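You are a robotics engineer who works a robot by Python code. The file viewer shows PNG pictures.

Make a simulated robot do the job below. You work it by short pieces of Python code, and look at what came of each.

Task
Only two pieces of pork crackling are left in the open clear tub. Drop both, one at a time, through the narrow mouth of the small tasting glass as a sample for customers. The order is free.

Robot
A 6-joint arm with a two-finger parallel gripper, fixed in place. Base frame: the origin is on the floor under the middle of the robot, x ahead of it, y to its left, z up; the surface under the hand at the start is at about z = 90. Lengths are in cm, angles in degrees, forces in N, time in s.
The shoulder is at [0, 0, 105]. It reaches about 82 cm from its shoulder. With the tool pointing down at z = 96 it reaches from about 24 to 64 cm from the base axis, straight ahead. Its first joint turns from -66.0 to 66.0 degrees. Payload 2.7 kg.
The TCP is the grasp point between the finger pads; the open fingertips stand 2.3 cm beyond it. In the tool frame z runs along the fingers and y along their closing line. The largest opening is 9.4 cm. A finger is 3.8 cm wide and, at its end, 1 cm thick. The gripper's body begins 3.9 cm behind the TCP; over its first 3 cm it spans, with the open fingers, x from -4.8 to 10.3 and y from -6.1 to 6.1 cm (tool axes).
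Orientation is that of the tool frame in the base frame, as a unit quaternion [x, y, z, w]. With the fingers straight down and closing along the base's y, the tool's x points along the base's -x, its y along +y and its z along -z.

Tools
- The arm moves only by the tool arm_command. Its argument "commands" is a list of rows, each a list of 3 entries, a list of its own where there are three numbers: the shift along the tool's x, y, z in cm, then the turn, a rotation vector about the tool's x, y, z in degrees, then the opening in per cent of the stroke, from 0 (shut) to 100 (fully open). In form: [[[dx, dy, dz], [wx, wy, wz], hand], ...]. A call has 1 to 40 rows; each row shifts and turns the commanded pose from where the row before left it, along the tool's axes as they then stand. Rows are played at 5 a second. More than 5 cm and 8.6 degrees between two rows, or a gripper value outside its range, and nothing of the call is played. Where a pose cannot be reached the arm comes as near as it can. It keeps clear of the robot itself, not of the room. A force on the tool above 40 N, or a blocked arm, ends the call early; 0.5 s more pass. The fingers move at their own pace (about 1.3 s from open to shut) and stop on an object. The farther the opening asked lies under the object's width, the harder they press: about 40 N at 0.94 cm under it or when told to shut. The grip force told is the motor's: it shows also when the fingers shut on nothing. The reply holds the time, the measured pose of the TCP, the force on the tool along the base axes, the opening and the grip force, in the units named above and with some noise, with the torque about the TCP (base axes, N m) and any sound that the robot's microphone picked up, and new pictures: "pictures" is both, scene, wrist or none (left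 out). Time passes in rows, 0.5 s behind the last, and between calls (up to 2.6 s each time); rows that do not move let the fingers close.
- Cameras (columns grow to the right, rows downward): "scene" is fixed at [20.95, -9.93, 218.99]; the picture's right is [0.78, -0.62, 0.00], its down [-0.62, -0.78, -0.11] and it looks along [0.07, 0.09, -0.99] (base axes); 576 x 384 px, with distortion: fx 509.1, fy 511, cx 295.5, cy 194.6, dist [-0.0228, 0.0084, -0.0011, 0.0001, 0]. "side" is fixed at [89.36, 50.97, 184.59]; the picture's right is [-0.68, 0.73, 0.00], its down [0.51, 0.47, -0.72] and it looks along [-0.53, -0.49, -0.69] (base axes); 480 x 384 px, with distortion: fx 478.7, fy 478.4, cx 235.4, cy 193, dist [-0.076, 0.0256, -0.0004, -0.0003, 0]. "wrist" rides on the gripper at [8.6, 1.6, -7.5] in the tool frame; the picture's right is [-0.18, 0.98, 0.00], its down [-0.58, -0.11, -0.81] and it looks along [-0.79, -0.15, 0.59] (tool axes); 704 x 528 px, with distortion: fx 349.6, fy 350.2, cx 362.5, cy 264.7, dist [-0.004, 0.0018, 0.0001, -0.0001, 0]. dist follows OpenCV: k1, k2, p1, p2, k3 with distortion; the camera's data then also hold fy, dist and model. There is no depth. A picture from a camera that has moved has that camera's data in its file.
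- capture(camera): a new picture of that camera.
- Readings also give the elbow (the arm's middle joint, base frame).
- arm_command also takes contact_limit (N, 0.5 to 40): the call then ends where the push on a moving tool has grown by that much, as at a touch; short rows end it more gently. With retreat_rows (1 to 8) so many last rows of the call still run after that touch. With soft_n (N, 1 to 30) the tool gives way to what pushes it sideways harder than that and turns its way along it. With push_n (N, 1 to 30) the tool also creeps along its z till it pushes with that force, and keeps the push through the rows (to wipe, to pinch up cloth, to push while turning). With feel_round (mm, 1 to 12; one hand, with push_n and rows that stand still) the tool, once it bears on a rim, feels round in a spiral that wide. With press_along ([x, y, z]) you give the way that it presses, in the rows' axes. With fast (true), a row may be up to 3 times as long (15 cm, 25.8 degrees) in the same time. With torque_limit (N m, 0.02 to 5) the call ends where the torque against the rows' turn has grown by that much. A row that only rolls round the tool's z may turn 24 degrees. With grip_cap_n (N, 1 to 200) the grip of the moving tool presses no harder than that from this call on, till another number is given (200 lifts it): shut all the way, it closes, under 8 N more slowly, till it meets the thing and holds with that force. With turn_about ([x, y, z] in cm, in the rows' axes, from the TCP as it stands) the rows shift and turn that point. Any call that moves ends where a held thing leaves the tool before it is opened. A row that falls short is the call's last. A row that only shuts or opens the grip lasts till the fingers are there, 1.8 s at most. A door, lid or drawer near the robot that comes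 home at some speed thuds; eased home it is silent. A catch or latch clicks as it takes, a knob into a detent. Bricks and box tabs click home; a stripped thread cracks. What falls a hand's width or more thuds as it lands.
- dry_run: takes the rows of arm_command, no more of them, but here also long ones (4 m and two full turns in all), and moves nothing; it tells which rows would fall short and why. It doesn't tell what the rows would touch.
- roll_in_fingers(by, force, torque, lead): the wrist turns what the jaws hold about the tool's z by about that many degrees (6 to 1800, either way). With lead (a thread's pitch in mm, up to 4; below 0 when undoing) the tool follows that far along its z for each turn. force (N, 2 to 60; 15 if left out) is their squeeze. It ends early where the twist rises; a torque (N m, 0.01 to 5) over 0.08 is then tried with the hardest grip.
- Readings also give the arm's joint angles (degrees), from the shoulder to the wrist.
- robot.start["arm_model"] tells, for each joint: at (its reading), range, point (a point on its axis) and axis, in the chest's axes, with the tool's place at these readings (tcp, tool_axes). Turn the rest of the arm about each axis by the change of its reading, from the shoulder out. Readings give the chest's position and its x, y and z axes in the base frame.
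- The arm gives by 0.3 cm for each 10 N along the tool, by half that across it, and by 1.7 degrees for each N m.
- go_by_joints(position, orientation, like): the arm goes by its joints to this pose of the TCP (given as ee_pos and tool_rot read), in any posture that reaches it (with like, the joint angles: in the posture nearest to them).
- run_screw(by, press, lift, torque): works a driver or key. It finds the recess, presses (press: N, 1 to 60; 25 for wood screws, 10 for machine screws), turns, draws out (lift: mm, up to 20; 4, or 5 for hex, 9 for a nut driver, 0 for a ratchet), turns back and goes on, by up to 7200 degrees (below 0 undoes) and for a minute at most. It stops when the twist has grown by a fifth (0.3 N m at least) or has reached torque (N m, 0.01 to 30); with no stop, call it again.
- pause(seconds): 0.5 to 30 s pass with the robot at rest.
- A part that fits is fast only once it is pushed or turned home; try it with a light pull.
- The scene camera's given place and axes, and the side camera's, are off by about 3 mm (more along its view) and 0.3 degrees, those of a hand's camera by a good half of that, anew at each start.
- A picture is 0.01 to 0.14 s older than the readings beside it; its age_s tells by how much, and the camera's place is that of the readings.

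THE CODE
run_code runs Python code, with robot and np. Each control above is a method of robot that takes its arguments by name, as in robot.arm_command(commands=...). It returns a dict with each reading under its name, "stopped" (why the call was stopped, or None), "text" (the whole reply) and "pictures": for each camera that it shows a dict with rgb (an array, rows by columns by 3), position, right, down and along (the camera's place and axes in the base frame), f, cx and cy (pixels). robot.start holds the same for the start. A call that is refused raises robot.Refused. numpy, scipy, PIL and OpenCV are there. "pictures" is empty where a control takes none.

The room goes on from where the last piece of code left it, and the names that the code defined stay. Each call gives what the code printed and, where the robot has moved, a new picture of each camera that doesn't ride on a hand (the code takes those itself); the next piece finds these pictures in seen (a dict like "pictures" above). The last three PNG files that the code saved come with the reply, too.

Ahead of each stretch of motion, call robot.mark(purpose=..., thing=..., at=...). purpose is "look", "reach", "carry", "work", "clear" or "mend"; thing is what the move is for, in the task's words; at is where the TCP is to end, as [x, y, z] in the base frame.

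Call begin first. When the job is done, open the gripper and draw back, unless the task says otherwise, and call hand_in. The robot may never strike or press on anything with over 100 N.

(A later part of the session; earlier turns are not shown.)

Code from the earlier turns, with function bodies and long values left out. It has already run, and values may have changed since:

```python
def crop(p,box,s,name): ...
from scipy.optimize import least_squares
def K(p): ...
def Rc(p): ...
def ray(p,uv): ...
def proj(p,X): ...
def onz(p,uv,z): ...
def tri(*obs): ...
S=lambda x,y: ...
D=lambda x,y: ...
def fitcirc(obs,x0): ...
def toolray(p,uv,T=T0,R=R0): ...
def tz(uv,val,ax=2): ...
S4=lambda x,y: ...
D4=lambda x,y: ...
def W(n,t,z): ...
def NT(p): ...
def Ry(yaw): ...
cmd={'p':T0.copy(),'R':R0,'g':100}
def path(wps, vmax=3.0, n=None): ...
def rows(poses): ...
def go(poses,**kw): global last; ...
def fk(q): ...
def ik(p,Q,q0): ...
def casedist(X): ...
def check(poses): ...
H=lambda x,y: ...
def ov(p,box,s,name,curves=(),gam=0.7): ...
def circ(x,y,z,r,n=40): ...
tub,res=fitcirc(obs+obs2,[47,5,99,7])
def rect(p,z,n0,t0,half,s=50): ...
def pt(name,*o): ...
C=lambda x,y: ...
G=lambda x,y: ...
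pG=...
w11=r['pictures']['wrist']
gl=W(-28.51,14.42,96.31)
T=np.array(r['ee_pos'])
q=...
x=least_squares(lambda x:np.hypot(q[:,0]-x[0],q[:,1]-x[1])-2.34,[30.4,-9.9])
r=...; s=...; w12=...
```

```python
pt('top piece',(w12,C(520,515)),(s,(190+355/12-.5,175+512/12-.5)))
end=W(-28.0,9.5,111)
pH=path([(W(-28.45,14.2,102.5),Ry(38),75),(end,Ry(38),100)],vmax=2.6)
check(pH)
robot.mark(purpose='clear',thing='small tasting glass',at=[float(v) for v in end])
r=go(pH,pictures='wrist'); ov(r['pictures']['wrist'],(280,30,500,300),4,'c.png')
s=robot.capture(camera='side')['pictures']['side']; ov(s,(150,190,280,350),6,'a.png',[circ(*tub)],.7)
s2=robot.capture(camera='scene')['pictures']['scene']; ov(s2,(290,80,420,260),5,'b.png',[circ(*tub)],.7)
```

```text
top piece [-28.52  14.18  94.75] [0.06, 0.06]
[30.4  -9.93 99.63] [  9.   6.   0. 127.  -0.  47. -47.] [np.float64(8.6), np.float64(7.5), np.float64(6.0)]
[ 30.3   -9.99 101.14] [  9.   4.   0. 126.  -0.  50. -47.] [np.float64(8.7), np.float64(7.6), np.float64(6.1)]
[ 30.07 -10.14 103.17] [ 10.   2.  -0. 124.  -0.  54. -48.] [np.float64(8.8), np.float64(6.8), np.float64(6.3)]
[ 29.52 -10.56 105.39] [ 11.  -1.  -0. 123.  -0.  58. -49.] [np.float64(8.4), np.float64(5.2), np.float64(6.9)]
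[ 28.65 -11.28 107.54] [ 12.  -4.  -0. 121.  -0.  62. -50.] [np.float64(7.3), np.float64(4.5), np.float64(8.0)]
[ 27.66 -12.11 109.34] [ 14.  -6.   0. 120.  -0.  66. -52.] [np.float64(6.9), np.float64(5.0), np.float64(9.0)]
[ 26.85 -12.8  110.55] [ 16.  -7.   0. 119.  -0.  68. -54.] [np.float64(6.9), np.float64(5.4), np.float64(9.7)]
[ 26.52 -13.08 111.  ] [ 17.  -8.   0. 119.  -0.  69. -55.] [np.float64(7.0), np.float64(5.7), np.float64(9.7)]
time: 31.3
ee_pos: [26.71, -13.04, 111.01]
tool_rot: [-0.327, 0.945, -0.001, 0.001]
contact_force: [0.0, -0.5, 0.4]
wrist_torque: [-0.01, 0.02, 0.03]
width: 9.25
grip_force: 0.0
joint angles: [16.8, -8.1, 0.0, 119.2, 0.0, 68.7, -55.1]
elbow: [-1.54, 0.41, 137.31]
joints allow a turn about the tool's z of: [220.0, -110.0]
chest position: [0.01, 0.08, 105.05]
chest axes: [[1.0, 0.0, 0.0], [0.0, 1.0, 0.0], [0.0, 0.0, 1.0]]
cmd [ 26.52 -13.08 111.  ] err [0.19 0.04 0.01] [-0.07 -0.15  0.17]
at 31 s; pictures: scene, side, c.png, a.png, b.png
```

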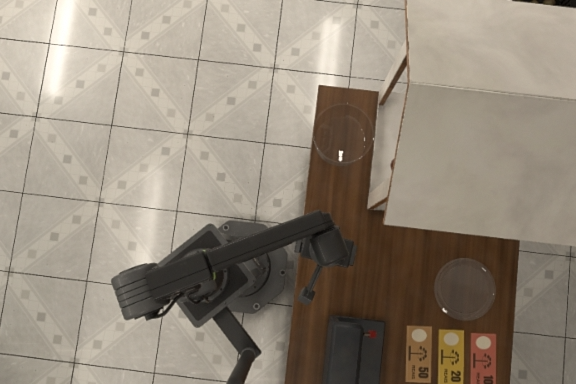

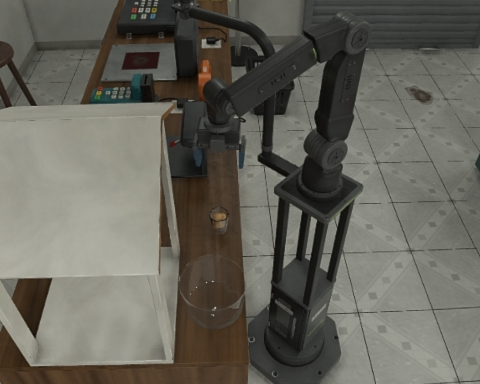

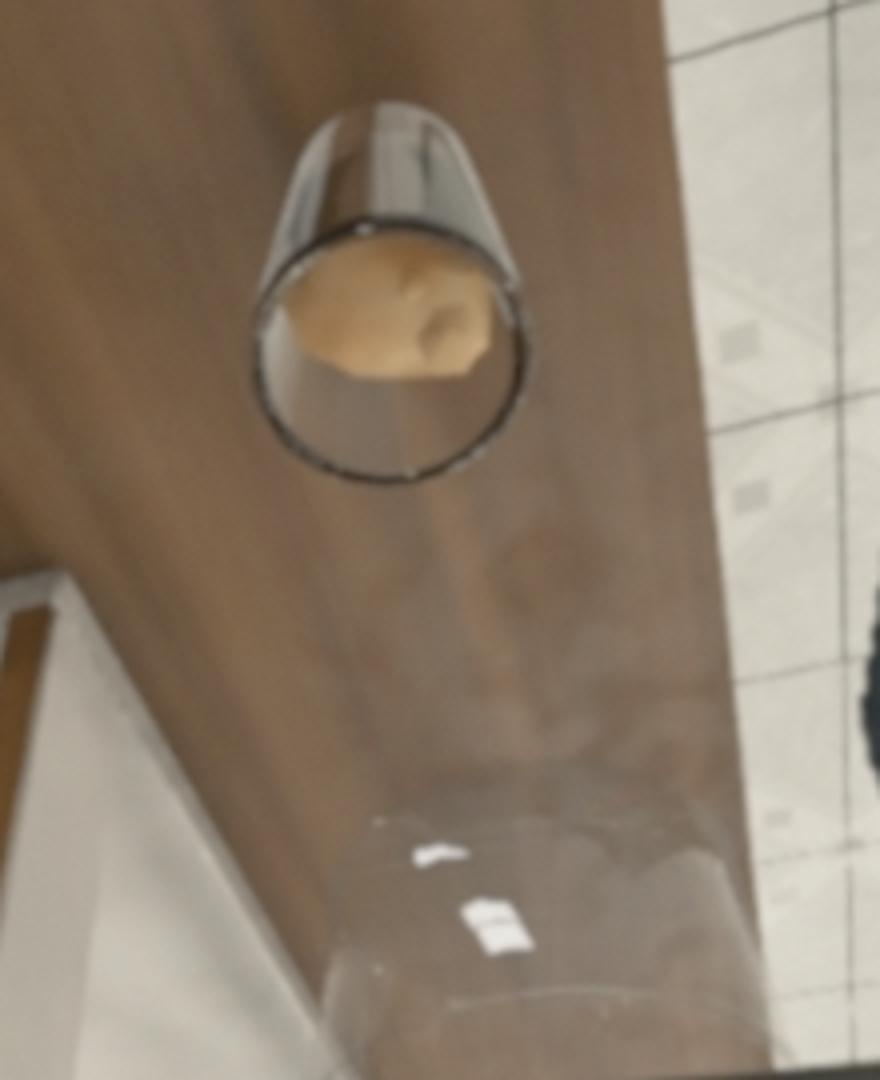

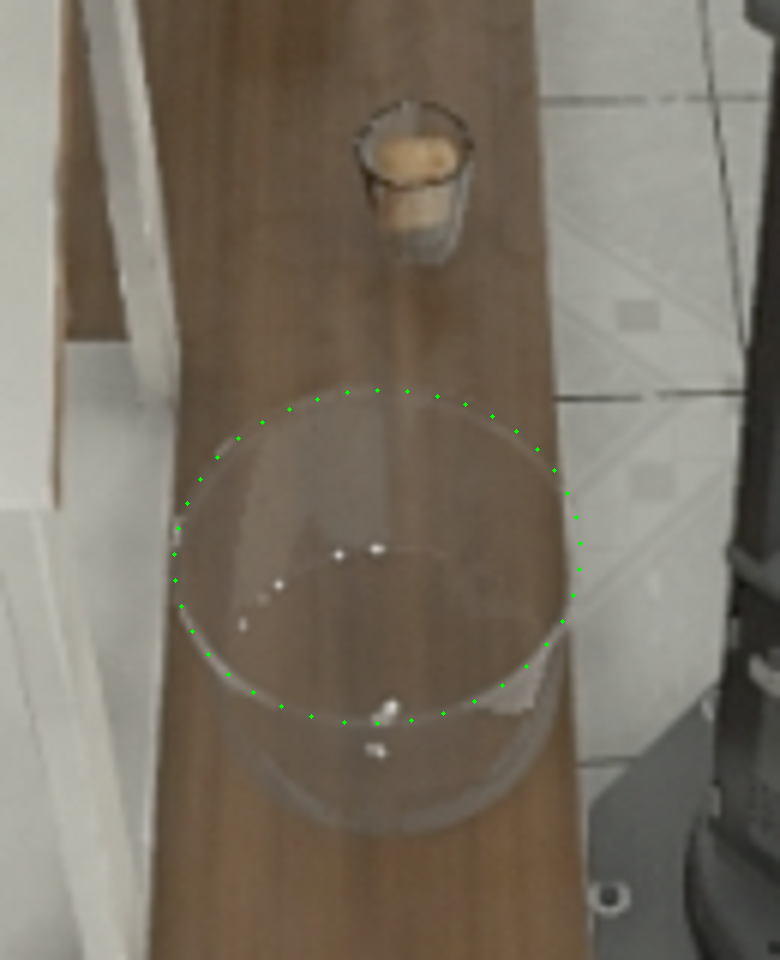

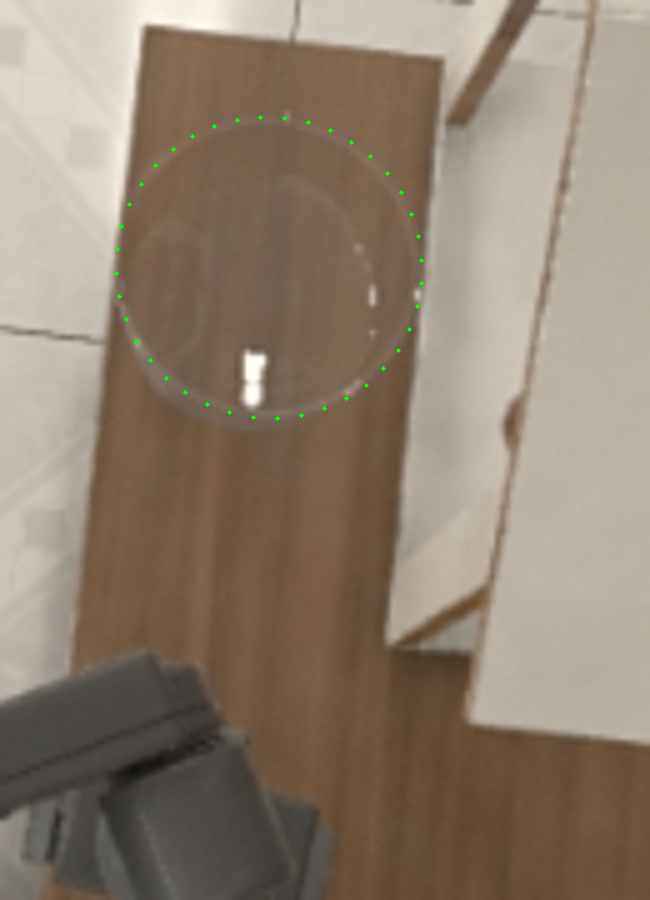

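Request:
hand_in()

```text
Handed in.
```

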